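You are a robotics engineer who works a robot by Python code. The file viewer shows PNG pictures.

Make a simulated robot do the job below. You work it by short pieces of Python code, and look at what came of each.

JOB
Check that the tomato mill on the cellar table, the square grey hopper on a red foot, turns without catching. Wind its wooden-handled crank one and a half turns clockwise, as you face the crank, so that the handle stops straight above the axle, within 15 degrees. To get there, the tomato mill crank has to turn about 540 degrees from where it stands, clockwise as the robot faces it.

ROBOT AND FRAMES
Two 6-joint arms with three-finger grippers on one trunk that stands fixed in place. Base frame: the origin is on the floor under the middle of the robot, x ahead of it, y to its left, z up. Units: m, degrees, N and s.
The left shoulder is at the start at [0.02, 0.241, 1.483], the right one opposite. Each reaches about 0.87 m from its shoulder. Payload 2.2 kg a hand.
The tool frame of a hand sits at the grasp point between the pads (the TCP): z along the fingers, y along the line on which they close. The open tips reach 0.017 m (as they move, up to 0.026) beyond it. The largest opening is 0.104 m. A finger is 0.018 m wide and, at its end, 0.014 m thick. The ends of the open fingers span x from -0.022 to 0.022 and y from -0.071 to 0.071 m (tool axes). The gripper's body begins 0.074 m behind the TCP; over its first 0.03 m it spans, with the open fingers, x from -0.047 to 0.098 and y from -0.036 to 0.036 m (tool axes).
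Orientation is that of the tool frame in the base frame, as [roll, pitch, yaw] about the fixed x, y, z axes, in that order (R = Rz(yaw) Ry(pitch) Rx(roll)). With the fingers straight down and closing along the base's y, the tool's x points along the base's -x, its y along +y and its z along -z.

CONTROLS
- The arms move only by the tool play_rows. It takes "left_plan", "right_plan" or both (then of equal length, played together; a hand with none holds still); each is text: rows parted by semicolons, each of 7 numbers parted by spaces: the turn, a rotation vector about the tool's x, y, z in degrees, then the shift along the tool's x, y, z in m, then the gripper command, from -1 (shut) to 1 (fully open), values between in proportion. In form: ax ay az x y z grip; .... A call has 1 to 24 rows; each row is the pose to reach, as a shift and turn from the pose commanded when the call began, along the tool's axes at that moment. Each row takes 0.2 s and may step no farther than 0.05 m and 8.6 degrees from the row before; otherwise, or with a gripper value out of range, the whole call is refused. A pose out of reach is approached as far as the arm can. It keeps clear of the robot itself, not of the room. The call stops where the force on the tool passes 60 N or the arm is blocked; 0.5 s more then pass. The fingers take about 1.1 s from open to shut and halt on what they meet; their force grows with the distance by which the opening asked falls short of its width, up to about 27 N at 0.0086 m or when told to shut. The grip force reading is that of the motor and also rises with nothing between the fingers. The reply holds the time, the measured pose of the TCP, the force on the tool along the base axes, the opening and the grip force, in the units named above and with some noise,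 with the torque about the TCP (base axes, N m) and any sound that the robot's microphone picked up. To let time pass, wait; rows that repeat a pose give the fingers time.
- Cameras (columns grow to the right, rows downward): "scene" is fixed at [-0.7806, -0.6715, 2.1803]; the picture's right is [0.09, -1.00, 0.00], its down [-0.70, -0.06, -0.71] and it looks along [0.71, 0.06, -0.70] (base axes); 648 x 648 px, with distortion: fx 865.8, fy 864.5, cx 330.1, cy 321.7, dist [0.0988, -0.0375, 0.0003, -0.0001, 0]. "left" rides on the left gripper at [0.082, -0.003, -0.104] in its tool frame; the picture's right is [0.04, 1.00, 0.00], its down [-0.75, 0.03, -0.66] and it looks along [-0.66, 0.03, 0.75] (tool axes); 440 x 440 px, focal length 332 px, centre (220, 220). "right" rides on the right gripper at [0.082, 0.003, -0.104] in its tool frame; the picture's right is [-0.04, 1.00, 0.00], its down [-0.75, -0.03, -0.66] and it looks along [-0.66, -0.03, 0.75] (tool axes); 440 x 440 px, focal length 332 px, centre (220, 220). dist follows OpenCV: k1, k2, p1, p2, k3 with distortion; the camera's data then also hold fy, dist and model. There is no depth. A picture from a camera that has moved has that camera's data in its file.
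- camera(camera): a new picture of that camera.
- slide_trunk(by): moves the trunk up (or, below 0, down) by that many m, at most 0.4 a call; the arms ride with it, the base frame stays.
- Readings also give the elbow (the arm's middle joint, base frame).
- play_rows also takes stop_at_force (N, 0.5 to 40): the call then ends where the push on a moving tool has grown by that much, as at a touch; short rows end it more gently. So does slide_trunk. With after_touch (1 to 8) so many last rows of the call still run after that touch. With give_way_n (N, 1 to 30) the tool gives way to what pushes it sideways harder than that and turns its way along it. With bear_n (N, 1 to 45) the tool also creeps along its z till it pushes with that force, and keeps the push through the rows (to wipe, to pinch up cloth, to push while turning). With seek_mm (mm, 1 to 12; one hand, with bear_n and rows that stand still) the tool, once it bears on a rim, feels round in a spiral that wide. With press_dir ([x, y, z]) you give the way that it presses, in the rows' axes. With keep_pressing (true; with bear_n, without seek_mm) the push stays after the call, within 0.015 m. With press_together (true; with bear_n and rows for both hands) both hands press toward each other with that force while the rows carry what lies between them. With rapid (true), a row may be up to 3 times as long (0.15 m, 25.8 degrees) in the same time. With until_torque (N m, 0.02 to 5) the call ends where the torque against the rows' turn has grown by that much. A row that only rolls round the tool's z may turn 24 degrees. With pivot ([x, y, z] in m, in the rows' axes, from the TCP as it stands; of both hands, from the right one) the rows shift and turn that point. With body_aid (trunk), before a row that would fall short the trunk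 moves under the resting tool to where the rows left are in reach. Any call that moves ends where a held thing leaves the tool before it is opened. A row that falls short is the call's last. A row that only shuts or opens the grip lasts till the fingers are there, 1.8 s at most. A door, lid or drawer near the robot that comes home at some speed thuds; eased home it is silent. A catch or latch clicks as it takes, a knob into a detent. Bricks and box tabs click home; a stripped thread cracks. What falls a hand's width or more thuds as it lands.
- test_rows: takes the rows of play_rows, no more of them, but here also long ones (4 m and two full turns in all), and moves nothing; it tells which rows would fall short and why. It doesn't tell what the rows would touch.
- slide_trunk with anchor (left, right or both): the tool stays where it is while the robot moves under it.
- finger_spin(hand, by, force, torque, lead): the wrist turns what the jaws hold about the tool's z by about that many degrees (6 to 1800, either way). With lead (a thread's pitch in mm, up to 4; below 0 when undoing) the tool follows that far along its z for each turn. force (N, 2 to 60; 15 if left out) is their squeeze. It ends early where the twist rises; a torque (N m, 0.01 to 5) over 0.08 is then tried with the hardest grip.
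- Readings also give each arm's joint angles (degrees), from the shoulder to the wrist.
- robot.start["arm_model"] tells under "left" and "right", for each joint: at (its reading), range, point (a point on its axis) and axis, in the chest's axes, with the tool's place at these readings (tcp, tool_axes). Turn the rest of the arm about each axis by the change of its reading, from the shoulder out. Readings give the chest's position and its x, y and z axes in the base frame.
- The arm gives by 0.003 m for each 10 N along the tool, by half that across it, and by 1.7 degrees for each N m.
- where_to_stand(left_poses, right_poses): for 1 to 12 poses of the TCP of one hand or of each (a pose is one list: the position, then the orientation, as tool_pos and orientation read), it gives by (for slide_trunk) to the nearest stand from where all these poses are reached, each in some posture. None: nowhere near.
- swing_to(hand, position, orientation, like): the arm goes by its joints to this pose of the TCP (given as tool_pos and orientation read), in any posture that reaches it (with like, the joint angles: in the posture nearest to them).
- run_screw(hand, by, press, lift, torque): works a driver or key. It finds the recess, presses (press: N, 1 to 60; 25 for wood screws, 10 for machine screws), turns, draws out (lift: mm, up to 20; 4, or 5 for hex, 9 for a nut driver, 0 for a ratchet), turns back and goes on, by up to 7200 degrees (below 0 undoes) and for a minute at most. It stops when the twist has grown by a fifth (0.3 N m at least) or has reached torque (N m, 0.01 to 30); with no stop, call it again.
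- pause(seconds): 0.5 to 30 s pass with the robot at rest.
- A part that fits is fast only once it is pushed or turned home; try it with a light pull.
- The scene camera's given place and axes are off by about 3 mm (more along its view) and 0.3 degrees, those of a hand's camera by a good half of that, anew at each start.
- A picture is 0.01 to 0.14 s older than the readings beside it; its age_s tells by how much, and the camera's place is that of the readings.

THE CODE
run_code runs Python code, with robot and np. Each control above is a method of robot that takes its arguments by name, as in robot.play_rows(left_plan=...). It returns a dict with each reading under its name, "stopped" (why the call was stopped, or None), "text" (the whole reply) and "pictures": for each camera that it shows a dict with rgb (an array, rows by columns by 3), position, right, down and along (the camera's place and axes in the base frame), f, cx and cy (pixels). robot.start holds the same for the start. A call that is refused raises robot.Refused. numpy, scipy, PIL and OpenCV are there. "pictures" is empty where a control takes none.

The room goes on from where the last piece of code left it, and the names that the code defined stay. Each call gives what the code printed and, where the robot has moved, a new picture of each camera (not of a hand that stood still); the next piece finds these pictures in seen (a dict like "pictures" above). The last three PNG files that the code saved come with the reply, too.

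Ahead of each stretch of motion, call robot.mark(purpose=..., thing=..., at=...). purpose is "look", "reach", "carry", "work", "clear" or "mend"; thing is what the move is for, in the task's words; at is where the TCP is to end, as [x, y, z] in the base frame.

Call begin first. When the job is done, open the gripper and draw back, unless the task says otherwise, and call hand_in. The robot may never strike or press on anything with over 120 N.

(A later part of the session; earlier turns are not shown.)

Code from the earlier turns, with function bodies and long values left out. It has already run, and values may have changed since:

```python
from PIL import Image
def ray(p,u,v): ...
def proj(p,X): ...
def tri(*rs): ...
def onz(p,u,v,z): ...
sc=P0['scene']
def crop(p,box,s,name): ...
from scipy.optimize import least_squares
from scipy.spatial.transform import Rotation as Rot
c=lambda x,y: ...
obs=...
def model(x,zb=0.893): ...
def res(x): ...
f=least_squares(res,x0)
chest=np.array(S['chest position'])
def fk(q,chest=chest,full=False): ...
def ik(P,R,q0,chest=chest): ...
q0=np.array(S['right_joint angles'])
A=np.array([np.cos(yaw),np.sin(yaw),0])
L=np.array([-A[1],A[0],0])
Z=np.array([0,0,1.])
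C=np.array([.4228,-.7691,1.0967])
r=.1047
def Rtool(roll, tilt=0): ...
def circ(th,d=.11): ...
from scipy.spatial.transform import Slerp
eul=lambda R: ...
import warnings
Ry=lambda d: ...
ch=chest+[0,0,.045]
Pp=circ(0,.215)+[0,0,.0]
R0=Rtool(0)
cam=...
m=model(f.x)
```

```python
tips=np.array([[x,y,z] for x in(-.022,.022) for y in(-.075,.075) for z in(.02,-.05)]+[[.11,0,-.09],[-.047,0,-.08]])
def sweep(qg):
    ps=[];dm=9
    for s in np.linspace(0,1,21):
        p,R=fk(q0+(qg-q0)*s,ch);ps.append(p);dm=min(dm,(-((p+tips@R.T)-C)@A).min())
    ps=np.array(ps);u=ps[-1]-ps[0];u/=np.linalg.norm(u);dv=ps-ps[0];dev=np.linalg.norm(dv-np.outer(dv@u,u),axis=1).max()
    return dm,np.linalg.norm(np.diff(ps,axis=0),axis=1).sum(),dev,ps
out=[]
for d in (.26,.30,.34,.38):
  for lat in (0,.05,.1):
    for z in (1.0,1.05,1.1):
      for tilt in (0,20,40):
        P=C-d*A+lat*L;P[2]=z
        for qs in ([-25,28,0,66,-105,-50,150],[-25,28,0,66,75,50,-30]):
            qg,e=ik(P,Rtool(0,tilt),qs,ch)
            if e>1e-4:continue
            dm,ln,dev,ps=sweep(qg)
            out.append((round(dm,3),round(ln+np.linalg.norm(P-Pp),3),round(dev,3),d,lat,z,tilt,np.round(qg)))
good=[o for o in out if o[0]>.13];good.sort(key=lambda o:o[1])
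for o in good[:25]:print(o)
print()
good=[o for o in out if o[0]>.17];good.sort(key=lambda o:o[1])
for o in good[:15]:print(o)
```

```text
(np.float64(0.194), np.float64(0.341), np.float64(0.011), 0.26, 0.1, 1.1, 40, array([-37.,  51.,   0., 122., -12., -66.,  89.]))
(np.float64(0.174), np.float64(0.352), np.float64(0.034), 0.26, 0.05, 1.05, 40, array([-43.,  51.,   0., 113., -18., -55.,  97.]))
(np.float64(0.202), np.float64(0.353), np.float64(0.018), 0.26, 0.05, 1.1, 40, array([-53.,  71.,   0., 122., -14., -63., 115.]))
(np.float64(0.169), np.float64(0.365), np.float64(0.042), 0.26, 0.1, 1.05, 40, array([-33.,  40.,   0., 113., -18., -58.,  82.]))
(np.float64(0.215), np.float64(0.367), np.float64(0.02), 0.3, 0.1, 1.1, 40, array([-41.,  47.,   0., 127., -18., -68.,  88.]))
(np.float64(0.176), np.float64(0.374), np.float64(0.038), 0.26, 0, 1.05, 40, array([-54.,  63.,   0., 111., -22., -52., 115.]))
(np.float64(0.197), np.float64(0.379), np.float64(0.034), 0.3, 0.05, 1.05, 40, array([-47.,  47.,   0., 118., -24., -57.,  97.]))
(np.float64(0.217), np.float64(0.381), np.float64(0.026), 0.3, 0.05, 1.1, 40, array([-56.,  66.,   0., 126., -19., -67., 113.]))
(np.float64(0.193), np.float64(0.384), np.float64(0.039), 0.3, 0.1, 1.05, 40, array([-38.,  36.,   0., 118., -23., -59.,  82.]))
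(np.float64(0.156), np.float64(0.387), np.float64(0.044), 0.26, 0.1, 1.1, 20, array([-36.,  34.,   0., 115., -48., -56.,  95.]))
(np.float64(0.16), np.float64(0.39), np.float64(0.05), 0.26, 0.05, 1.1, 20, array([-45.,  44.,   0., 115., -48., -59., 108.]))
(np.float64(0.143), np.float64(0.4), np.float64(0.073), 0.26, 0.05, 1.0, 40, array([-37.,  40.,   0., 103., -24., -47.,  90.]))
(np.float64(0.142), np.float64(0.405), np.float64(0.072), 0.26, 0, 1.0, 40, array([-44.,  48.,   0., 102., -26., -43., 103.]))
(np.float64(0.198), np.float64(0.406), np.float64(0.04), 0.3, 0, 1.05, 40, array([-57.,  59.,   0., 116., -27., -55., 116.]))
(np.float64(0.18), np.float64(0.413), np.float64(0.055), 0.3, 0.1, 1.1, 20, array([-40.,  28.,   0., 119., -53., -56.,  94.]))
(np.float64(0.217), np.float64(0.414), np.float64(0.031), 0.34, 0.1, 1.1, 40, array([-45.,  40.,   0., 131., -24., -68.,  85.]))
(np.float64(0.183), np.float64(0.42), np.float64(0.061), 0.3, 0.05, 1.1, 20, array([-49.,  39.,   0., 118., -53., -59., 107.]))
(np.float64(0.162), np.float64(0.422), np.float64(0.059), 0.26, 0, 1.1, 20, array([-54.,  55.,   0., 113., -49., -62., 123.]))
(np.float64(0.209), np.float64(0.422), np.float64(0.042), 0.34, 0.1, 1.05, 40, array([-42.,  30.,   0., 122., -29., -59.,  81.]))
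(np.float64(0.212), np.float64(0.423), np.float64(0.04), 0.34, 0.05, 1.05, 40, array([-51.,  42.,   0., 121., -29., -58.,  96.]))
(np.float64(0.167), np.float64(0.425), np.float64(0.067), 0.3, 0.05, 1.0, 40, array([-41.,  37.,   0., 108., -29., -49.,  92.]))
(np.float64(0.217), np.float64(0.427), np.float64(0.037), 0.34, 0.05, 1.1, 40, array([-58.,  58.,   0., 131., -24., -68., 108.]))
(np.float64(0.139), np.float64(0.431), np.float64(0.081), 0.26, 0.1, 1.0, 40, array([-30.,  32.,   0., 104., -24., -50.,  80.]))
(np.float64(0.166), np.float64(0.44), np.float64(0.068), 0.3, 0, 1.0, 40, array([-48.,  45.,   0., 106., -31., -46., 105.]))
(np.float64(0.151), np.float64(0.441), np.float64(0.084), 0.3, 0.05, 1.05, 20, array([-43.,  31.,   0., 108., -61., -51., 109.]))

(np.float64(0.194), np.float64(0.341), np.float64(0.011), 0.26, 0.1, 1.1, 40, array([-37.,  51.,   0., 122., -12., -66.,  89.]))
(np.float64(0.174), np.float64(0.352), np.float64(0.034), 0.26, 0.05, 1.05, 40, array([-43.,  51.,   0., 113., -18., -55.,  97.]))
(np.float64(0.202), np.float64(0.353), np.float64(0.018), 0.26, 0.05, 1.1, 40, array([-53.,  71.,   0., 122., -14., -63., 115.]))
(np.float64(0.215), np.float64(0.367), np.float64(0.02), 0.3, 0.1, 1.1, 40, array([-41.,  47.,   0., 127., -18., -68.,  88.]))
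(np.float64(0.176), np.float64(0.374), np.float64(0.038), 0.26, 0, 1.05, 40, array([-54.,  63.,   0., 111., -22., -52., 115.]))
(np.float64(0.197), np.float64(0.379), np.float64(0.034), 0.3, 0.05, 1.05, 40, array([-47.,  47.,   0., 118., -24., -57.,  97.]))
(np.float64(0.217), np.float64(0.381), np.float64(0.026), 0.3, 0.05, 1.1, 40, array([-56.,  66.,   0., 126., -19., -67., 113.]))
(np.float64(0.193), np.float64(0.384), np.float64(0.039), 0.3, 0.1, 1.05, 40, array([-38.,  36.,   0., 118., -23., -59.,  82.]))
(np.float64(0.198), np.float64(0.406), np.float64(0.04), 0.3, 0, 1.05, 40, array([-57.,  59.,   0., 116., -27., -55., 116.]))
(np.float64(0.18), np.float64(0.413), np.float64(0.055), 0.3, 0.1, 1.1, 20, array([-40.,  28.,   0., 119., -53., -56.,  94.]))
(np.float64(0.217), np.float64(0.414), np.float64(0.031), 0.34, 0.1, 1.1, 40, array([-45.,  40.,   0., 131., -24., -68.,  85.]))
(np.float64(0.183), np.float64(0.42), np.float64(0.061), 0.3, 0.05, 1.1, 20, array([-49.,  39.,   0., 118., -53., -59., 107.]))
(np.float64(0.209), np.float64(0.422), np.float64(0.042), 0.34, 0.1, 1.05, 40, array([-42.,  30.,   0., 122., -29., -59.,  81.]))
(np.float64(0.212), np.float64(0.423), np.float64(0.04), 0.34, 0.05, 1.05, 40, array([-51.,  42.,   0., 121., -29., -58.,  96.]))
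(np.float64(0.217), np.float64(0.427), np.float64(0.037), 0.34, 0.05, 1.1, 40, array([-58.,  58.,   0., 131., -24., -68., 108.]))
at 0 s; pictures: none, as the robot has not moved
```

```python
ROLL=30
Pm=C-.26*A+.09*L;Pm[2]=1.09
Rm=Rtool(ROLL*.6,38)
qg,e=ik(Pm,Rm,[-37,51,0,122,-12,-66,70],ch);print(np.round(qg),e,sweep(qg)[:3])
Rg=Rtool(ROLL);Pp=circ(0,.205)
q=qg;sl=Slerp([0,1],Rot.from_matrix([Rm,Rg]))
for s in np.linspace(0,1,7)[1:]:
    q,e=ik(Pm+(Pp-Pm)*s,sl(s).as_matrix(),q,ch);print(np.round(q),round(e,4))
assert sweep(qg)[0]>.17
def show(o):
    print({k:o[k] for k in ('stopped','time_s','right_tool_pos','right_orientation','right_force','right_moment','right_opening','right_finger_force','right_joint angles','chest position') if k in o})
robot.mark(purpose="reach",thing="tomato mill crank handle",at=[float(v) for v in circ(0,.112)])
o=robot.slide_trunk(by=0.045);show(o)
o=robot.swing_to(hand="right",position=[float(v) for v in Pm],orientation=[float(v) for v in eul(Rm)],like=[float(v) for v in qg]);show(o);print(o['text'])
```

```text
[-38.  50.   0. 120. -17. -63.  73.] 7.929950332417522e-09 (np.float64(0.18066056920361534), np.float64(0.20307426853881916), np.float64(0.015988258028625035))
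[-38.  44.   0. 114. -29. -58.  74.] 0.0
[-37.  39.   0. 107. -42. -52.  78.] 0.0
[-35.  35.   0.  99. -57. -48.  86.] 0.0
[-32.  32.   0.  89. -73. -46.  97.] 0.0
[-28.  29.   0.  78. -90. -47. 111.] 0.0
[ -22.   27.    0.   63. -106.  -51.  124.] 0.0
{'stopped': None, 'time_s': 1.2, 'right_tool_pos': [0.3823, -0.4061, 1.2176], 'right_orientation': [179.9, -0.1, 179.9], 'right_force': [-0.5, -0.8, -0.1], 'right_moment': [0.0, -0.02, 0.01], 'right_opening': 0.104, 'right_finger_force': 0.1, 'right_joint angles': [-42.7, 136.8, 0.0, 114.4, 112.3, -33.0, 31.4], 'chest position': [0.0023, -0.0001, 1.5268]}
{'stopped': None, 'time_s': 4.3, 'right_tool_pos': [0.303, -0.5207, 1.0919], 'right_orientation': [-158.5, 48.5, 162.6], 'right_force': [-0.3, -0.2, 0.2], 'right_moment': [0.05, 0.0, 0.0], 'right_opening': 0.104, 'right_finger_force': 0.1, 'right_joint angles': [-38.5, 49.6, 0.0, 119.7, -16.8, -62.8, 72.6], 'chest position': [0.0006, 0.0004, 1.5283]}
time_s: 4.3
left_tool_pos: [0.5001, 0.2417, 0.9968]
left_orientation: [-180.0, -0.1, -180.0]
left_force: [-0.7, 0.0, -0.5]
left_moment: [-0.01, 0.02, 0.01]
left_opening: 0.1038
left_finger_force: 0.2
left_joint angles: [23.1, 0.0, 0.0, 69.6, 0.0, -92.8, 0.0]
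left_elbow: [0.1817, 0.2428, 1.226]
right_tool_pos: [0.303, -0.5207, 1.0919]
right_orientation: [-158.5, 48.5, 162.6]
right_force: [-0.3, -0.2, 0.2]
right_moment: [0.05, 0.0, 0.0]
right_opening: 0.104
right_finger_force: 0.1
right_joint angles: [-38.5, 49.6, 0.0, 119.7, -16.8, -62.8, 72.6]
right_elbow: [-0.0951, -0.5035, 1.3334]
trunk travel left (down, up): [-0.72, 0.022]
chest position: [0.0006, 0.0004, 1.5283]
chest axes: [[1.0, 0.0, 0.0001], [0.0, 1.0, -0.0001], [-0.0001, 0.0001, 1.0]]
at 4 s; pictures: scene, right, left
```

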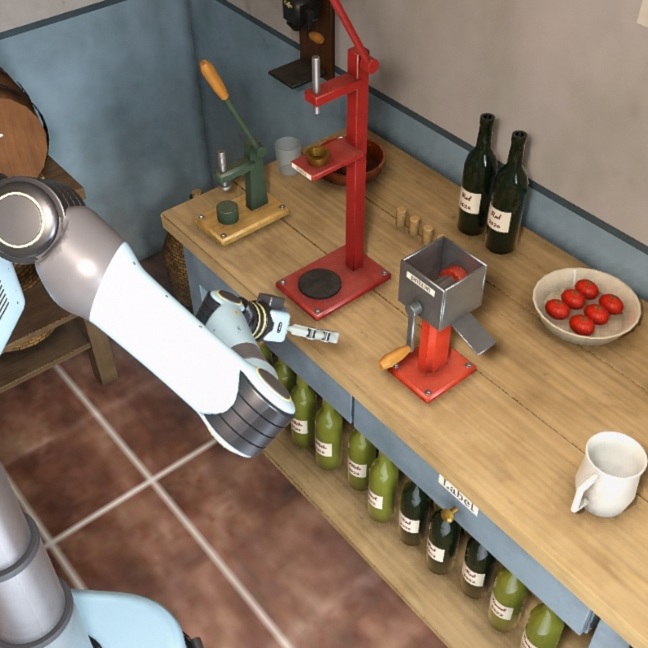

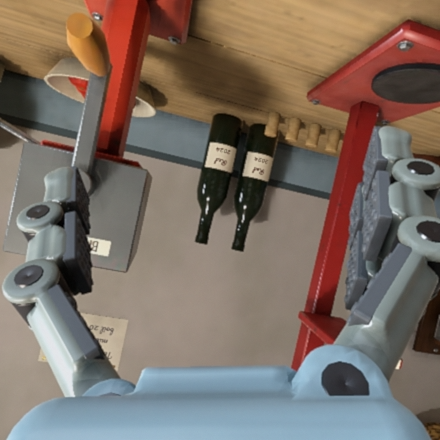

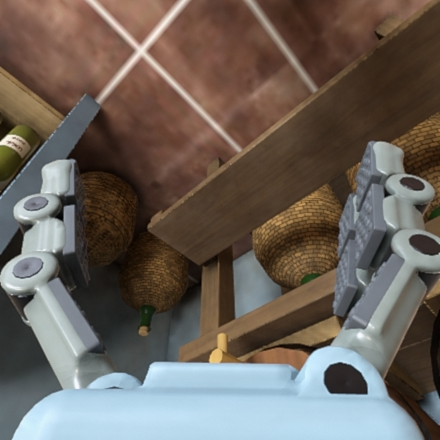

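```python
from PIL import ImageDraw
P1=seen;r1=P1['right']
def overlay(p,pts,box,s,name):
    im=Image.fromarray(p['rgb']).crop(box);im=im.resize((im.width*s,im.height*s),Image.BICUBIC);dr=ImageDraw.Draw(im)
    for k,X in pts.items():
        u,v=proj(p,X)[0];u=(u+.5-box[0])*s;v=(v+.5-box[1])*s
        dr.ellipse((u-3,v-3,u+3,v+3),outline=(0,255,0));dr.text((u+5,v),k,fill=(0,255,0))
    im.save(name)
overlay(r1,m,(0,0,220,290),4,'a.png')
print({k:v for k,v in r1.items() if k!='rgb'})
```

```text
{'position': array([ 0.1966, -0.4453,  1.0926]), 'right': array([ 0.5634,  0.7985, -0.2123]), 'down': array([0.0948, 0.1927, 0.9767]), 'along': array([ 0.8207, -0.5704,  0.0329]), 'f': 331.5, 'cx': 220.0, 'cy': 220.0, 'age_s': 0.108}
at 4 s; pictures: a.png
```

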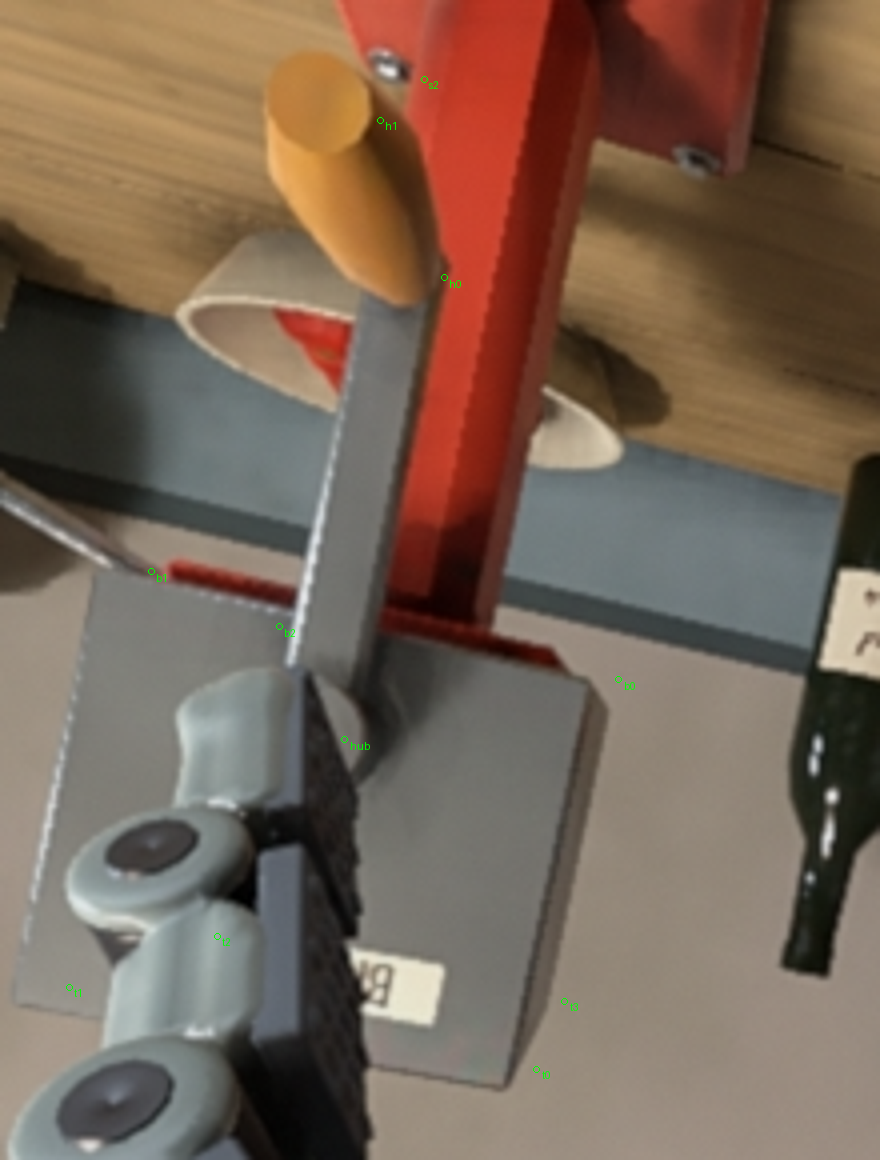

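```python
def model2(x):
    cx,cy,yaw,a,b,hw,hd,zt,z0,za,dh,r,d0,d1,off,zb,th=x
    A=np.array([np.cos(yaw),np.sin(yaw),0]);L=np.array([-np.sin(yaw),np.cos(yaw),0]);Z=np.array([0,0,1.]);C=np.array([cx,cy,0])
    H=C+off*A;e=r*(-Z*np.cos(th)+L*np.sin(th))
    return dict(s0=C-a*A+b*L+zb*Z,s1=C-a*A-b*L+zb*Z,s2=C+a*A-b*L+zb*Z,s3=C+a*A+b*L+zb*Z,
      t0=H-hd*A+hw*L+zt*Z,t1=H-hd*A-hw*L+zt*Z,t2=H+hd*A-hw*L+zt*Z,t3=H+hd*A+hw*L+zt*Z,
      b0=H-hd*A+hw*L+z0*Z,b1=H-hd*A-hw*L+z0*Z,b2=H+hd*A-hw*L+z0*Z,b3=H+hd*A+hw*L+z0*Z,
      hub=C-dh*A+za*Z,h0=C-d0*A+za*Z+e,h1=C-d1*A+za*Z+e)
c4=lambda x,y:(x/4-.5,y/4-.5)
views=[(sc,{k:c(*v) for k,v in obs.items()},0.003,0.3),
       (r1,{k:c4(*v) for k,v in dict(h1=(319,102),h0=(398,270),s2=(388,65),s3=(695,158),b1=(95,570),b0=(588,680),t1=(15,1002),t0=(507,1088),b3=(607,712)).items()},0.002,0.25)]
def pert(p,e):
    R=Rot.from_rotvec(e[3:]).as_matrix();q=dict(p);q['position']=np.array(p['position'])+e[:3]
    for k in('right','down','along'):q[k]=R@np.array(p[k])
    return q
def res2(x):
    mm=model2(x[:17]);out=[]
    for i,(p,ob,sp,sa) in enumerate(views):
        e=x[17+6*i:23+6*i];pp=pert(p,e)
        out+= [(proj(pp,mm[k])[0]-v)/(0.5 if i==0 else 1.0) for k,v in ob.items()]
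        out+= [e[:3]/sp,np.degrees(e[3:])/sa]
    return np.concatenate(out)
f2=least_squares(res2,np.r_[f.x,.893,0,np.zeros(6*len(views))],x_scale=.01)
names='cx cy yaw a b hw hd zt z0 za dh r d0 d1 off zb th'.split()
sd=np.sqrt(np.diag(np.linalg.inv(f2.jac.T@f2.jac)))
for n,v,s in zip(names,f2.x,sd):print(n,round(v,4),round(s,4))
print(np.degrees(f2.x[[2,16]]),np.round(f2.x[17:],4),np.round(f2.fun,1))
m2=model2(f2.x[:17])
for k in('hub','h0','h1'):print(k,np.round(m2[k],4))
overlay(r1,m2,(0,0,220,290),4,'a.png')
```

```text
cx 0.4086 0.003
cy -0.7624 0.0031
yaw -0.7907 0.0054
a 0.0562 0.0007
b 0.0455 0.0005
hw 0.0539 0.0003
hd 0.053 0.0005
zt 1.17 0.0023
z0 1.0721 0.0025
za 1.1005 0.0029
dh 0.0775 0.0019
r 0.1028 0.0019
d0 0.0732 0.0015
d1 0.1429 0.0016
off 0.0003 0.0014
zb 0.8991 0.0032
th -0.0034 0.007
[-45.30647847  -0.19689602] [-0.0012  0.0001 -0.001   0.0038  0.0027  0.0006  0.0005 -0.0001  0.0005
  0.0005  0.0001  0.0004] [-0.4 -0.7 -0.1 -0.2  0.4  0.5 -1.3  0.5  0.8  0.5  0.6 -0.1  0.  -0.4
  0.7 -0.3  0.1  0.7 -0.8  0.   0.   0.  -0.3 -0.4  0.3 -0.  -0.4  0.
 -0.3  0.7  0.5  0.1 -0.3 -0.1  0.3 -0.1  0.5 -0.1 -0.7 -0.2  1.   0.2
  0.3  0.8 -0.2  0.3 -0.5 -0.1 -0.6 -0.7  0.3 -0.   0.2  0.1  0.   0.1]
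hub [ 0.3541 -0.7073  1.1005]
h0 [ 0.3569 -0.7106  0.9977]
h1 [ 0.3079 -0.6611  0.9977]
at 4 s; pictures: a.png
```

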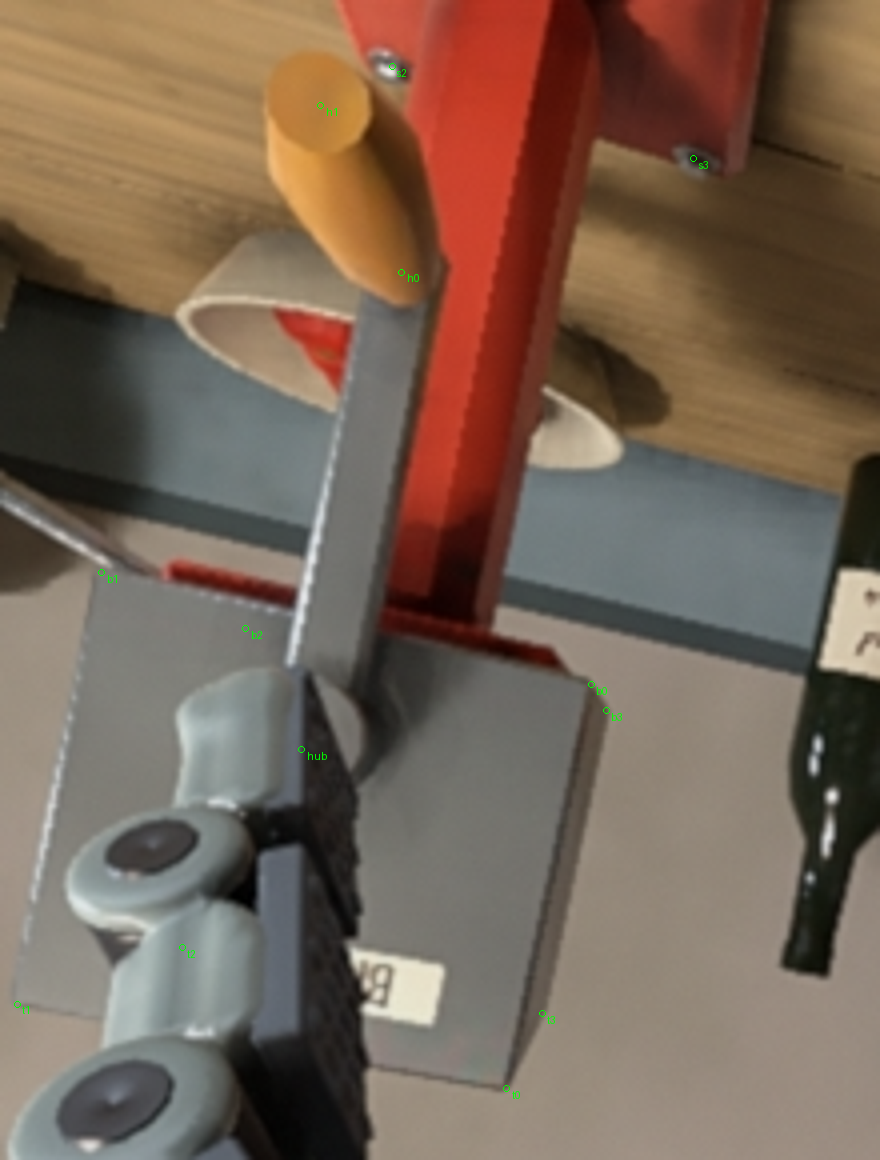

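```python
def setgeo(x):
    global A,L,C,r
    yaw=x[2];A=np.array([np.cos(yaw),np.sin(yaw),0]);L=np.array([-A[1],A[0],0]);C=np.array([x[0],x[1],x[9]]);r=x[11]
setgeo(f2.x)
cmd=[Pm.copy(),Rm.copy()]
def rows(poses):
    P,R=cmd;out=[]
    for p,rr,g in poses:
        rv=np.degrees(Rot.from_matrix(R.T@rr).as_rotvec());t=R.T@(p-P)
        out.append(' '.join(f'{v:.3f}' for v in rv)+' '+' '.join(f'{v:.5f}' for v in t)+f' {g:.3f}')
    return '; '.join(out)
def play(poses,**kw):
    o=robot.play_rows(right_plan=rows(poses),**kw)
    if o['stopped'] is None: cmd[0],cmd[1]=poses[-1][0].copy(),poses[-1][1].copy()
    show(o);return o
Rg=Rtool(ROLL);Pp=circ(0,.195)
sl=Slerp([0,1],Rot.from_matrix([Rm,Rg]));n=9
ss=[(lambda t:.5*t+.5*(3*t*t-2*t**3))(i/n) for i in range(1,n+1)]
poses=[(Pm+(Pp-Pm)*s,sl(s).as_matrix(),1-.65*s) for s in ss]
t=robot.test_rows(right_plan=rows(poses));print(t['text'])
```

```text
every row is in reach
at 4 s; pictures: scene
```

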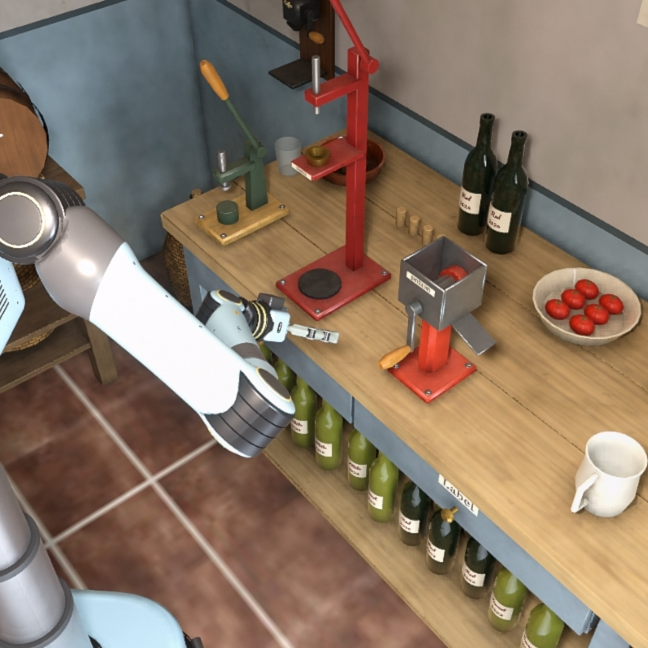

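```python
robot.mark(purpose="reach",thing="tomato mill crank handle",at=[float(v) for v in circ(0,.110)])
o=play(poses);print(Pp,eul(Rg))
```

```text
{'stopped': None, 'time_s': 7.1, 'right_tool_pos': [0.271, -0.6235, 0.997], 'right_orientation': [-89.9, 60.0, -135.1], 'right_force': [0.1, 0.6, -0.6], 'right_moment': [0.04, -0.01, 0.02], 'right_opening': 0.0699, 'right_finger_force': 0.2, 'right_joint angles': [-23.5, 27.5, 0.0, 65.4, -104.7, -51.8, 123.4], 'chest position': [0.0011, 0.0, 1.5283]}
[ 0.27150277 -0.62376444  0.99767166] [np.float64(-90.00000000000003), np.float64(60.00000000000001), np.float64(-135.30647847058802)]
at 7 s; pictures: scene, right
```

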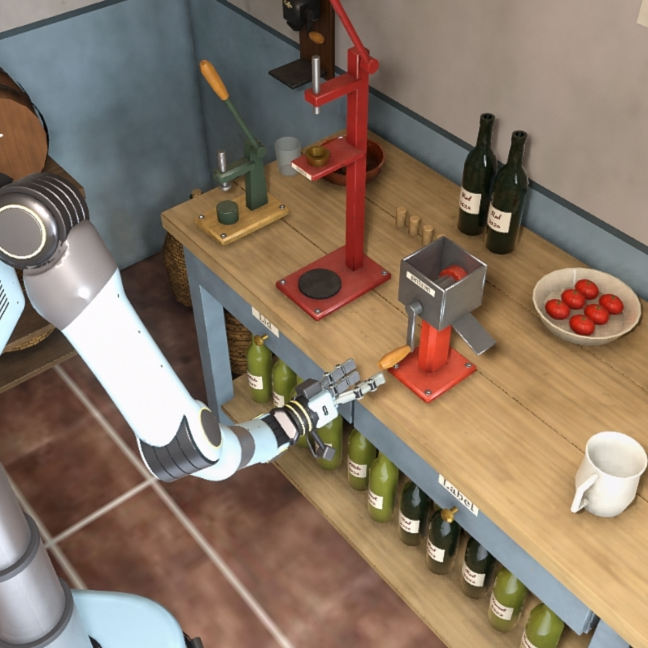

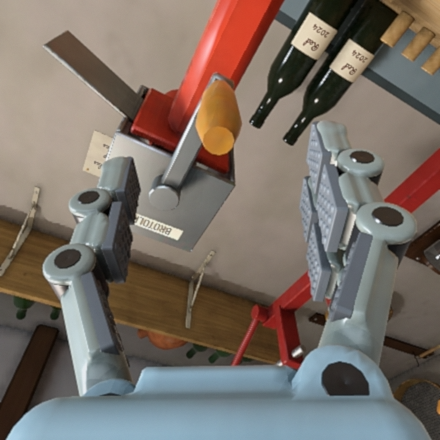

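```python
P2=seen;r2=P2['right']
overlay(r2,m2,(100,55,260,265),6,'a.png')
crop(r2,(100,55,260,265),6,'b.png')
```

```text
at 7 s; pictures: a.png, b.png
```

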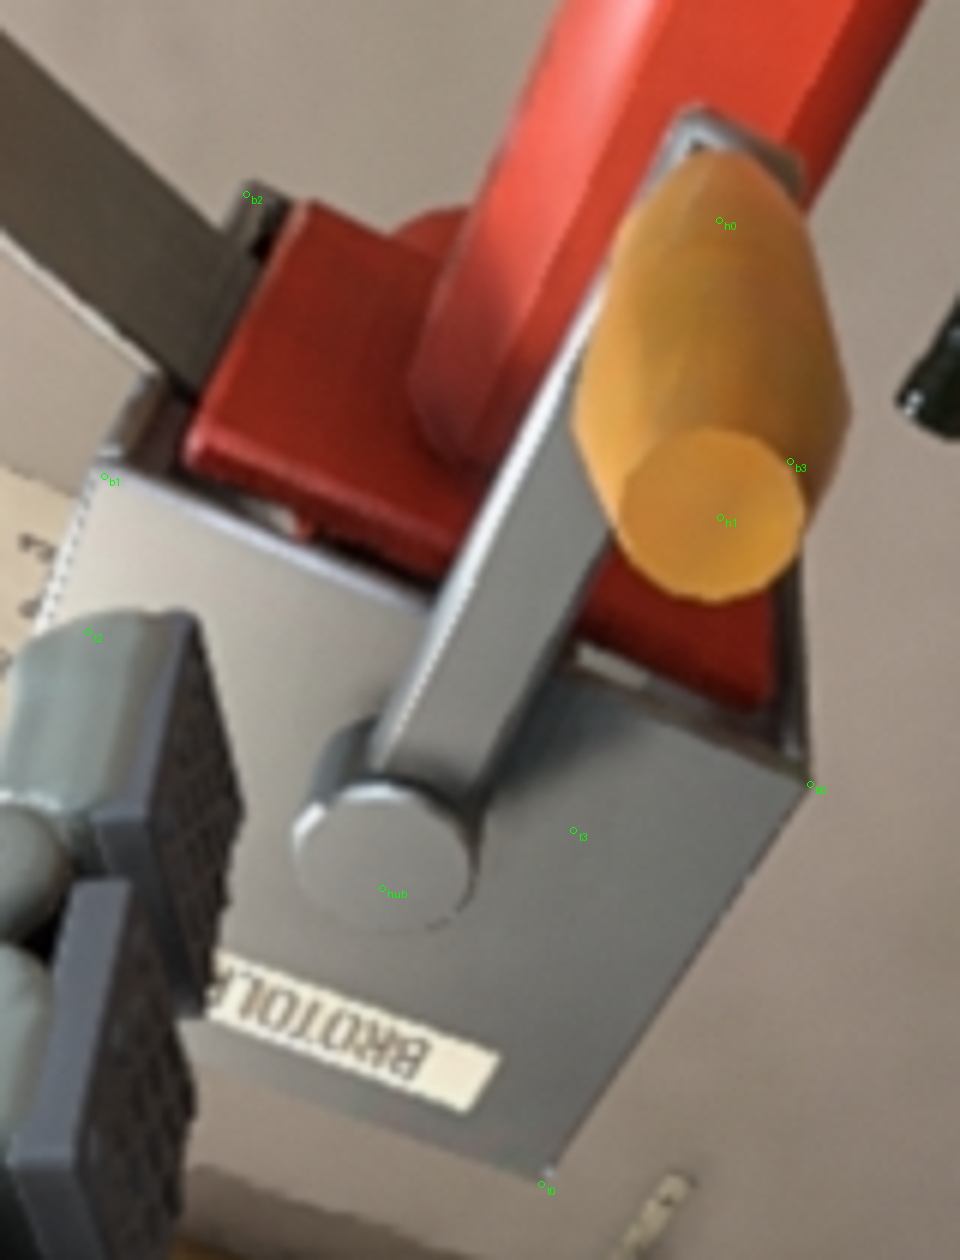

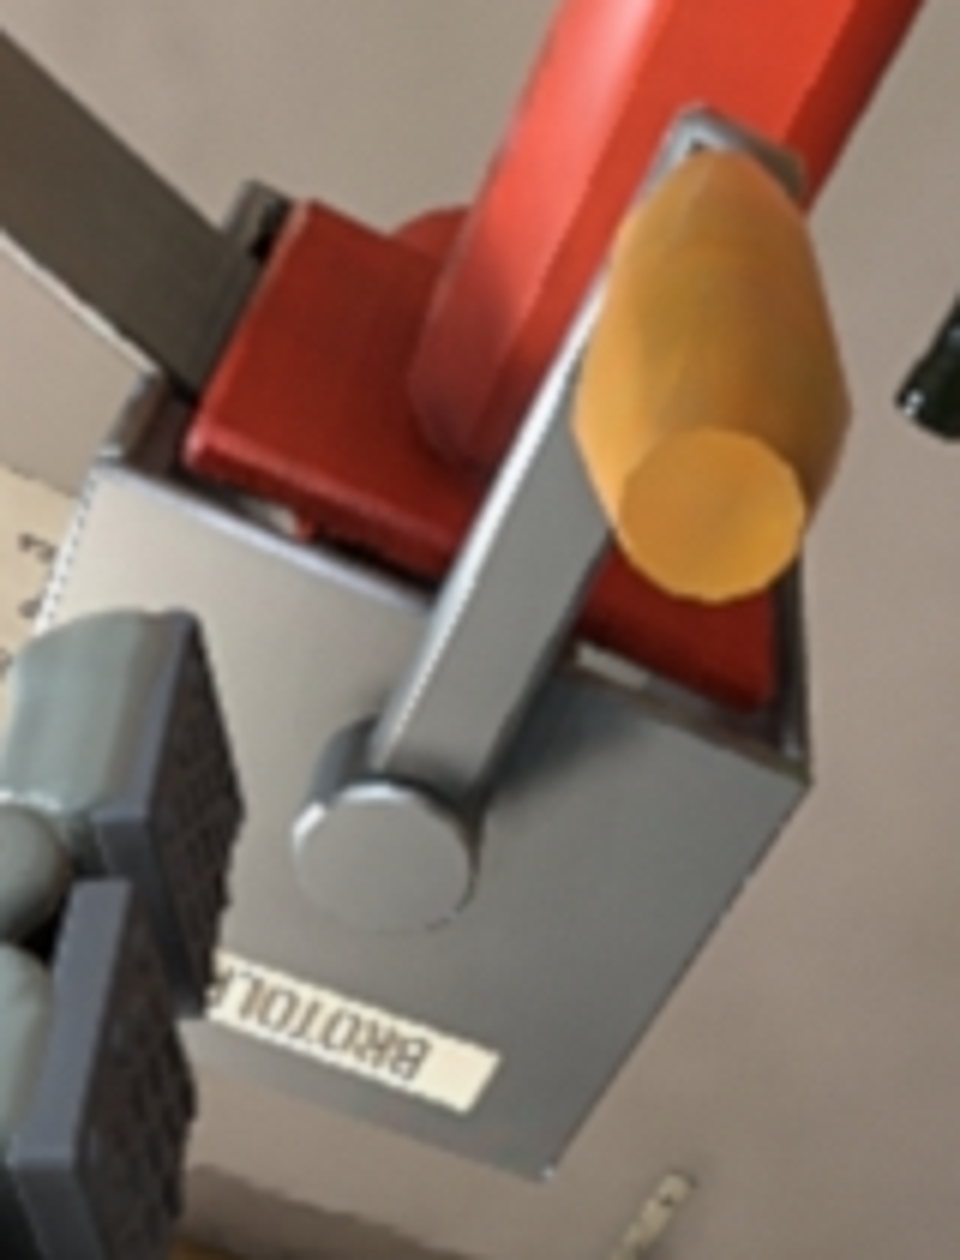

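```python
c6=lambda x,y:(100+x/6-.5,55+y/6-.5)
views=views[:2]+[(r2,{k:c6(*v) for k,v in dict(hub=(383,858),h1=(712,514),b0=(812,782),b1=(98,462),b2=(247,182),t0=(545,1183)).items()},0.002,0.25)]
f3=least_squares(res2,np.r_[f2.x,np.zeros(6)],x_scale=.01)
sd=np.sqrt(np.diag(np.linalg.inv(f3.jac.T@f3.jac)))
for n,v,s in zip(names,f3.x,sd):print(n,round(v,4),round(s,4))
print(np.degrees(f3.x[[2,16]]),np.round(f3.x[17:],4),np.round(f3.fun,1))
m3=model2(f3.x[:17])
for k in('hub','h0','h1'):print(k,np.round(m3[k],4))
setgeo(f3.x);Rg=Rtool(ROLL)
tp=[(circ(th,.110),Rg,-1) for th in range(0,361,20)]
print(robot.test_rows(right_plan=rows(tp))['text'])
tp=[(circ(th,.110),Rg,-1) for th in (0,60,120,180)]+[(circ(180,d),Rg,1) for d in(.15,.2,.25)]
print(robot.test_rows(right_plan=rows(tp))['text'])
overlay(sc,m3,(360,220,520,420),6,'a.png')
```

```text
cx 0.4081 0.0023
cy -0.7622 0.0022
yaw -0.7905 0.0045
a 0.0562 0.0007
b 0.0456 0.0005
hw 0.054 0.0003
hd 0.0531 0.0004
zt 1.1692 0.0018
z0 1.0713 0.0017
za 1.0978 0.0019
dh 0.0758 0.0015
r 0.1003 0.001
d0 0.0736 0.0015
d1 0.1434 0.0015
off 0.0004 0.0013
zb 0.8982 0.0023
th -0.005 0.006
[-45.29239323  -0.28404067] [-0.0016 -0.0001 -0.0012  0.004   0.003   0.0006 -0.0002 -0.0002  0.0002
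  0.0012  0.001   0.0009  0.0009  0.0002  0.0004 -0.0021 -0.0009 -0.0014] [-0.5 -0.7 -0.1 -0.2  0.4  0.4 -1.5  0.5  0.7  0.6  0.7 -0.2 -0.1 -0.5
  0.5 -0.4  0.1  0.7 -0.8 -0.1  1.2  0.7 -0.5 -0.6 -0.1 -0.1 -0.5 -0.
 -0.4  0.8  0.6  0.1 -0.6 -0.1  0.1  0.2  0.7 -0.2 -0.5 -0.3  1.  -0.
  0.6  0.7 -0.3  0.2 -0.3 -0.1 -0.5 -0.6 -0.1 -0.1  0.1  0.3  0.2  0.2
  0.6  0.9  0.2 -0.4 -0.2 -0.7  0.2  0.5 -0.4  0.2 -0.7 -0.5  0.4  0.1
  0.2 -0.5 -0.2 -0.3]
hub [ 0.3547 -0.7083  1.0978]
h0 [ 0.3559 -0.7102  0.9975]
h1 [ 0.3068 -0.6606  0.9975]
every row is in reach
every row is in reach
at 7 s; pictures: scene, a.png
```

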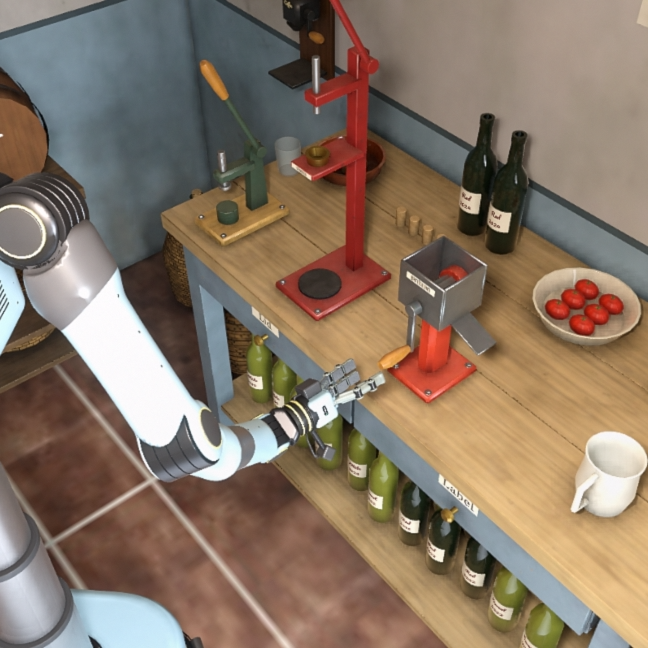

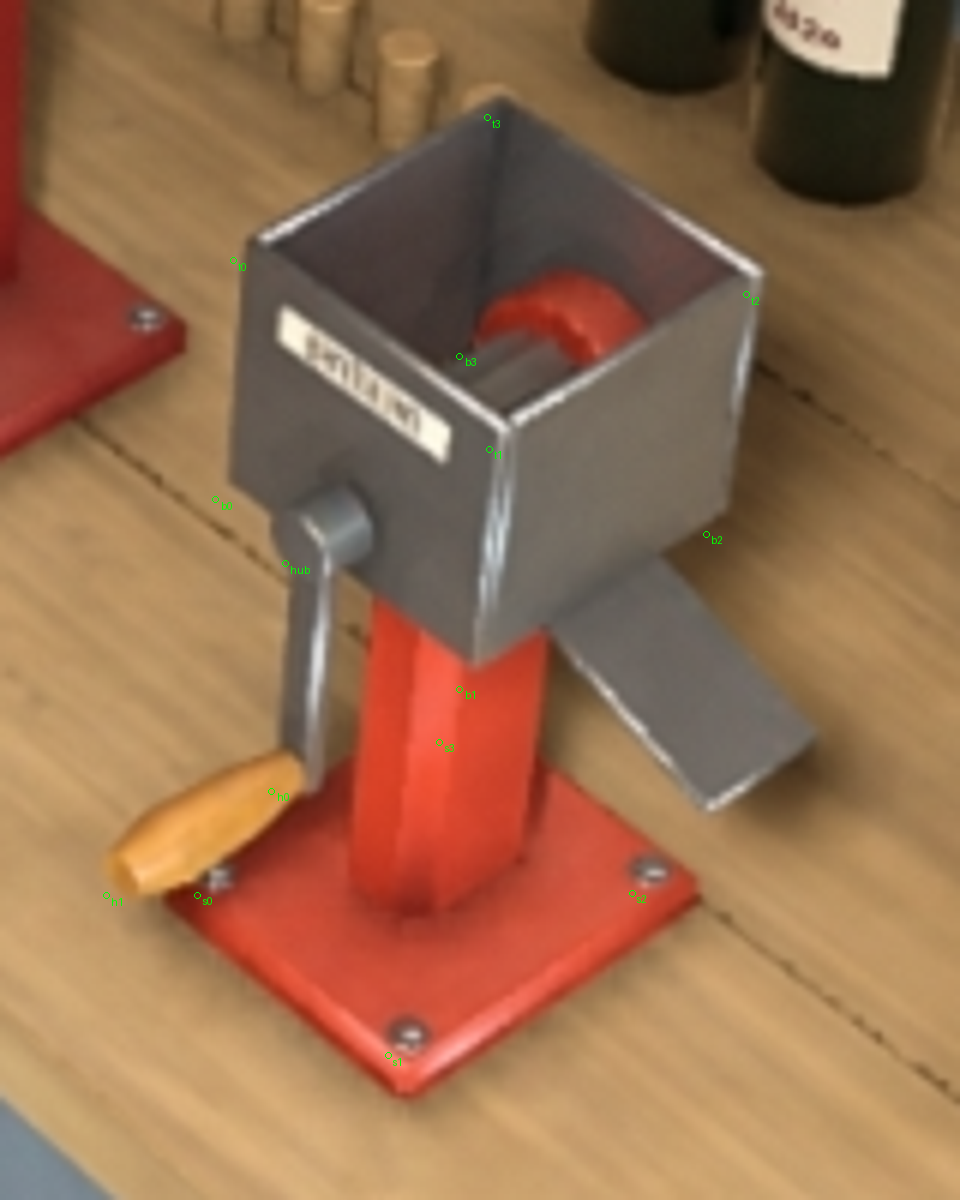

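```python
DG=.113
robot.mark(purpose="reach",thing="tomato mill crank handle",at=[float(v) for v in circ(0,DG)])
poses=[(circ(0,d),Rg,g) for d,g in [(.178,.3),(.153,.2),(.13,.1),(.117,0),(DG,-.05),(DG,-1)]]
o=play(poses);print(circ(0,DG));print(o['text'])
```

```text
{'stopped': None, 'time_s': 9.1, 'right_tool_pos': [0.3298, -0.6819, 0.9976], 'right_orientation': [-90.2, 59.9, -135.6], 'right_force': [0.6, -0.1, 0.8], 'right_moment': [-0.02, 0.02, -0.03], 'right_opening': 0.0209, 'right_finger_force': 26.9, 'right_joint angles': [-10.1, 30.4, 0.0, 49.4, -110.7, -46.4, 131.3], 'chest position': [0.001, 0.0001, 1.5283]}
[ 0.32860083 -0.68191414  0.9975143 ]
time_s: 9.1
left_tool_pos: [0.5004, 0.2416, 0.9967]
left_orientation: [-180.0, -0.1, -180.0]
left_force: [0.1, 0.8, 0.6]
left_moment: [-0.02, -0.01, -0.01]
left_opening: 0.1038
left_finger_force: 0.1
left_joint angles: [23.1, 0.0, 0.0, 69.6, 0.0, -92.8, 0.0]
left_elbow: [0.1825, 0.2405, 1.2244]
right_tool_pos: [0.3298, -0.6819, 0.9976]
right_orientation: [-90.2, 59.9, -135.6]
right_force: [0.6, -0.1, 0.8]
right_moment: [-0.02, 0.02, -0.03]
right_opening: 0.0209
right_finger_force: 26.9
right_joint angles: [-10.1, 30.4, 0.0, 49.4, -110.7, -46.4, 131.3]
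right_elbow: [-0.0036, -0.4155, 1.2339]
right joints allow a turn about the tool's z of: [40.0, -300.0]
trunk travel left (down, up): [-0.72, 0.022]
chest position: [0.001, 0.0001, 1.5283]
chest axes: [[1.0, 0.0, -0.0002], [0.0, 1.0, 0.0], [0.0002, 0.0, 1.0]]
at 9 s; pictures: scene, right
```

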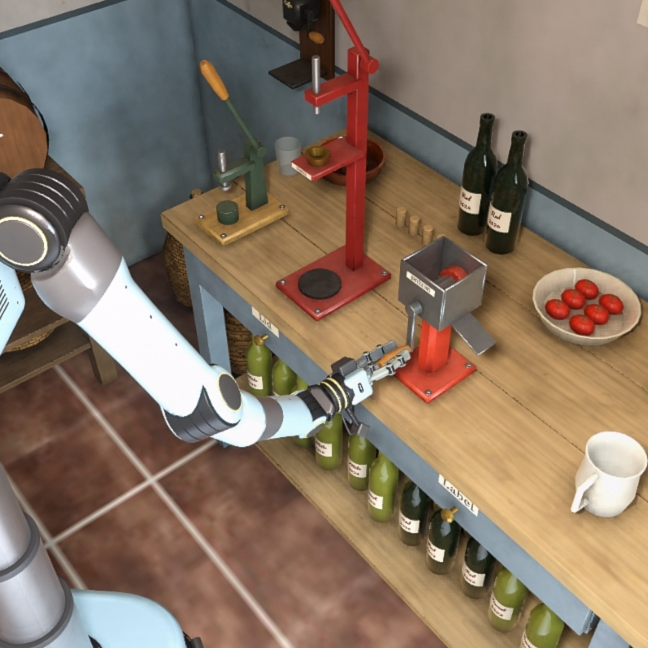

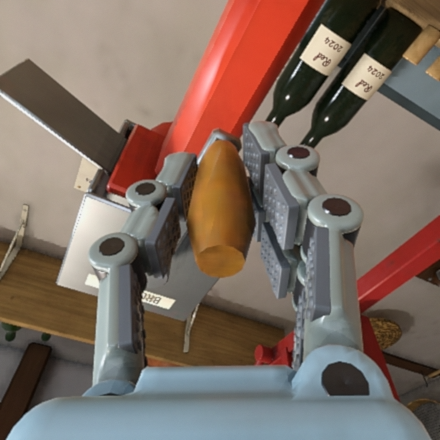

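```python
def state(o):
    p=np.array(o['right_tool_pos'])-C;th=np.arctan2(p@L,-p@Z);F=np.array(o['right_force'])
    er=-Z*np.cos(th)+L*np.sin(th);et=Z*np.sin(th)+L*np.cos(th)
    print('angle',round(np.degrees(th)%360,1),'radius',round(p@er,4),'d',round(-p@A,4),'F rad/tan/ax',np.round([F@er,F@et,F@A],1),'twist',round(np.array(o['right_moment'])@A,3))
robot.mark(purpose="work",thing="tomato mill crank",at=[float(v) for v in circ(90,DG)])
o=play([(circ(th,DG),Rg,-1) for th in (3,9,17,26,35,44,53,62,71,80,87,90)]);state(o);print(o['text'][-400:])
```

```text
{'stopped': None, 'time_s': 11.9, 'right_tool_pos': [0.4013, -0.6125, 1.0944], 'right_orientation': [-91.4, 60.7, -136.5], 'right_force': [4.1, -2.1, -5.9], 'right_moment': [0.44, -0.16, 0.08], 'right_opening': 0.0209, 'right_finger_force': 26.9, 'right_joint angles': [-15.9, 32.1, 0.0, 82.7, -79.0, -45.4, 91.8], 'chest position': [0.0009, -0.0008, 1.5277]}
angle 88.1 radius 0.1006 d 0.1112 F rad/tan/ax [ 1.6 -5.8  4.4] twist 0.423
-0.16, 0.08]
right_opening: 0.0209
right_finger_force: 26.9
right_joint angles: [-15.9, 32.1, 0.0, 82.7, -79.0, -45.4, 91.8]
right_elbow: [-0.0294, -0.4213, 1.2402]
right joints allow a turn about the tool's z of: [80.0, -260.0]
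trunk travel left (down, up): [-0.72, 0.022]
chest position: [0.0009, -0.0008, 1.5277]
chest axes: [[1.0, 0.0003, -0.0009], [-0.0003, 1.0, 0.0007], [0.0009, -0.0007, 1.0]]
at 12 s; pictures: scene, right
```

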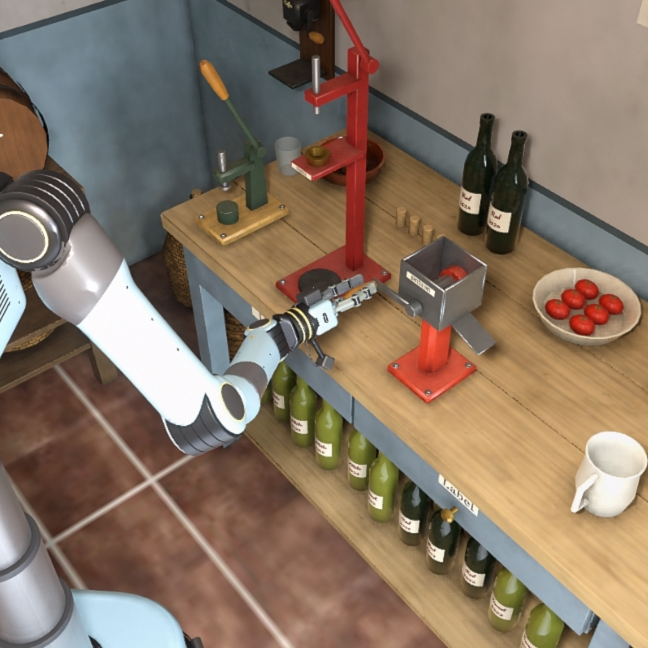

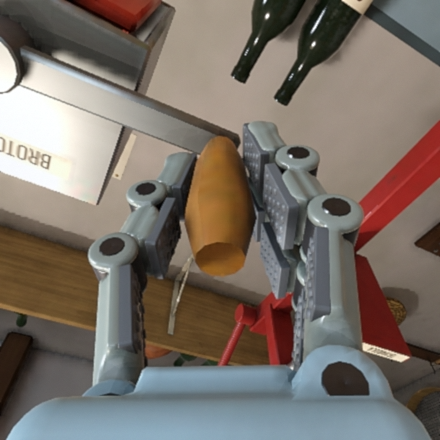

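```python
def seg(a,b,n=24):
    w=np.ones(n);w[0]=w[-1]=.55;return a+(b-a)*np.cumsum(w)/w.sum()
robot.mark(purpose="work",thing="tomato mill crank",at=[float(v) for v in circ(315,DG)])
o=play([(circ(th,DG),Rg,-1) for th in seg(90,315)]);state(o);print([l for l in o['text'].split('\n') if not l.startswith(('left_','right_','chest'))])
```

```text
{'stopped': None, 'time_s': 17.0, 'right_tool_pos': [0.2811, -0.7356, 1.0286], 'right_orientation': [-89.6, 60.6, -135.3], 'right_force': [3.6, -10.4, -0.3], 'right_moment': [0.11, -0.18, -0.13], 'right_opening': 0.0196, 'right_finger_force': 26.9, 'right_joint angles': [-18.9, 38.0, 0.0, 53.7, -104.7, -46.7, 136.1], 'chest position': [0.0016, -0.002, 1.5272]}
angle 314.0 radius 0.0995 d 0.1083 F rad/tan/ax [ 3.6 -3.1  9.9] twist 0.205
['time_s: 17.0', "right joints allow a turn about the tool's z of: [30.0, -300.0]", 'trunk travel left (down, up): [-0.72, 0.022]']
at 17 s; pictures: scene, right
```

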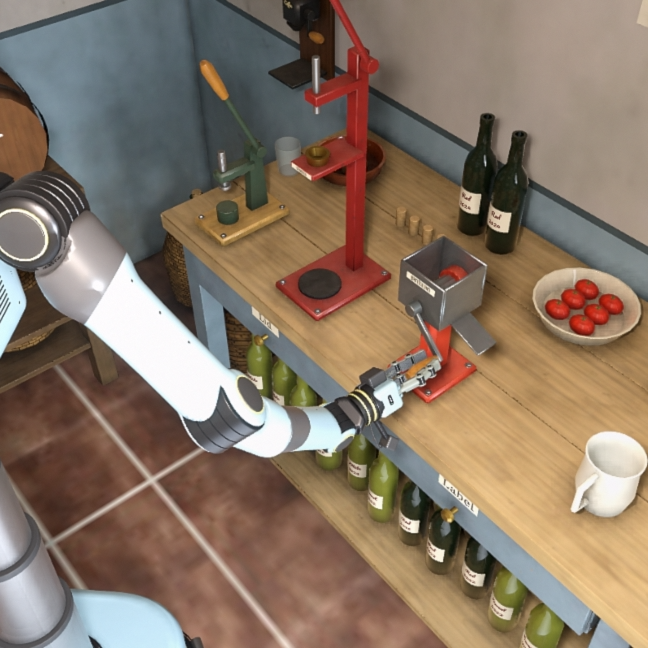

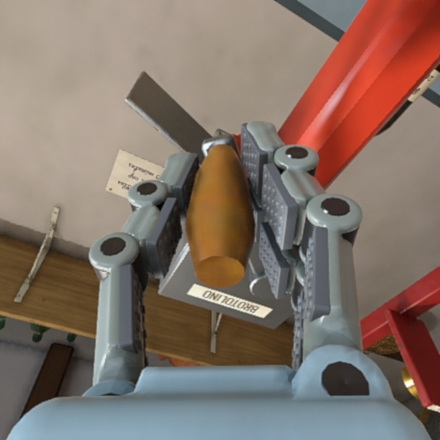

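```python
robot.mark(purpose="work",thing="tomato mill crank",at=[float(v) for v in circ(541,.117)])
ths=seg(315,541)
o=play([(circ(th,DG+.004*min(1,(th-315)/90)),Rg,-1) for th in ths]);state(o);print([l for l in o['text'].split('\n') if not l.startswith(('left_','right_','chest'))])
```

```text
{'stopped': None, 'time_s': 22.2, 'right_tool_pos': [0.33, -0.6824, 1.197], 'right_orientation': [-90.1, 60.4, -135.0], 'right_force': [9.4, -5.8, 0.6], 'right_moment': [0.16, -0.17, 0.12], 'right_opening': 0.0208, 'right_finger_force': 26.7, 'right_joint angles': [-46.0, 68.3, 0.0, 101.0, -53.0, -66.9, 106.0], 'chest position': [0.0011, -0.0018, 1.5288]}
angle 179.6 radius 0.0992 d 0.1117 F rad/tan/ax [ 0.6 -2.6 10.7] twist 0.233
['time_s: 22.2', "right joints allow a turn about the tool's z of: [60.0, -270.0]", 'trunk travel left (down, up): [-0.72, 0.022]']
at 22 s; pictures: scene, right
```

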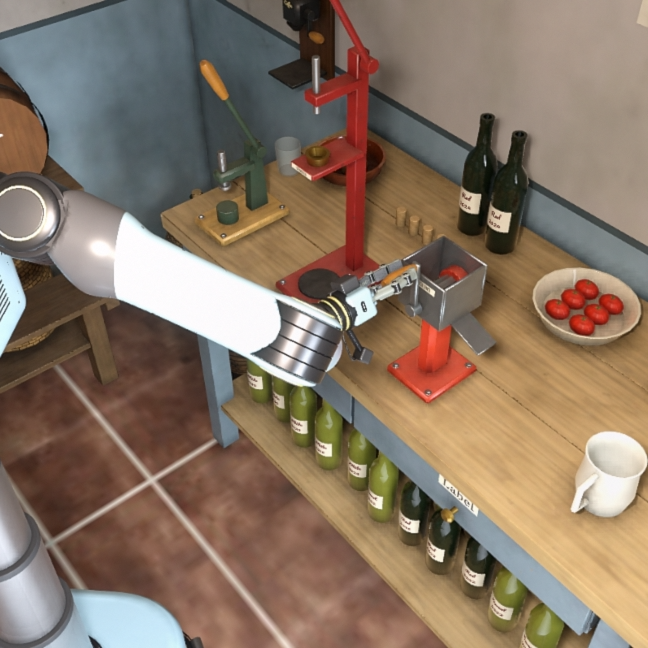

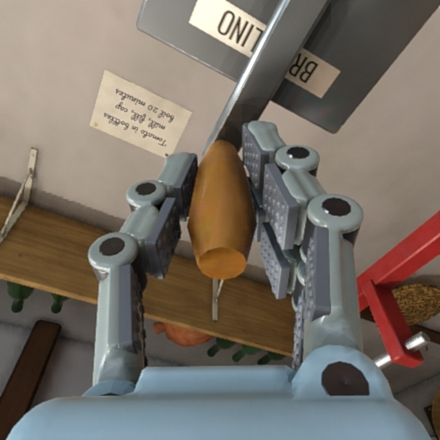

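```python
poses=[(circ(541,.117),Rg,.1)]+[(circ(541,d),Rg,g) for d,g in [(.127,.35),(.15,.6),(.18,.85),(.21,1),(.235,1),(.25,1)]]
t=robot.test_rows(right_plan=rows(poses))['text'];print(t)
assert 'every row' in t
robot.mark(purpose="clear",thing="tomato mill crank handle",at=[float(v) for v in poses[-1][0]])
o=play(poses);state(o)
```

```text
every row is in reach
{'stopped': None, 'time_s': 25.4, 'right_tool_pos': [0.232, -0.5855, 1.1981], 'right_orientation': [-90.2, 60.2, -135.5], 'right_force': [-0.6, -0.1, 0.9], 'right_moment': [0.0, 0.02, 0.03], 'right_opening': 0.1039, 'right_finger_force': 0.1, 'right_joint angles': [-63.1, 64.1, 0.0, 119.1, -61.5, -84.1, 103.4], 'chest position': [0.0005, -0.0005, 1.528]}
angle 180.5 radius 0.1003 d 0.2495 F rad/tan/ax [ 0.9  0.5 -0.4] twist -0.014
at 25 s; pictures: scene, right
```

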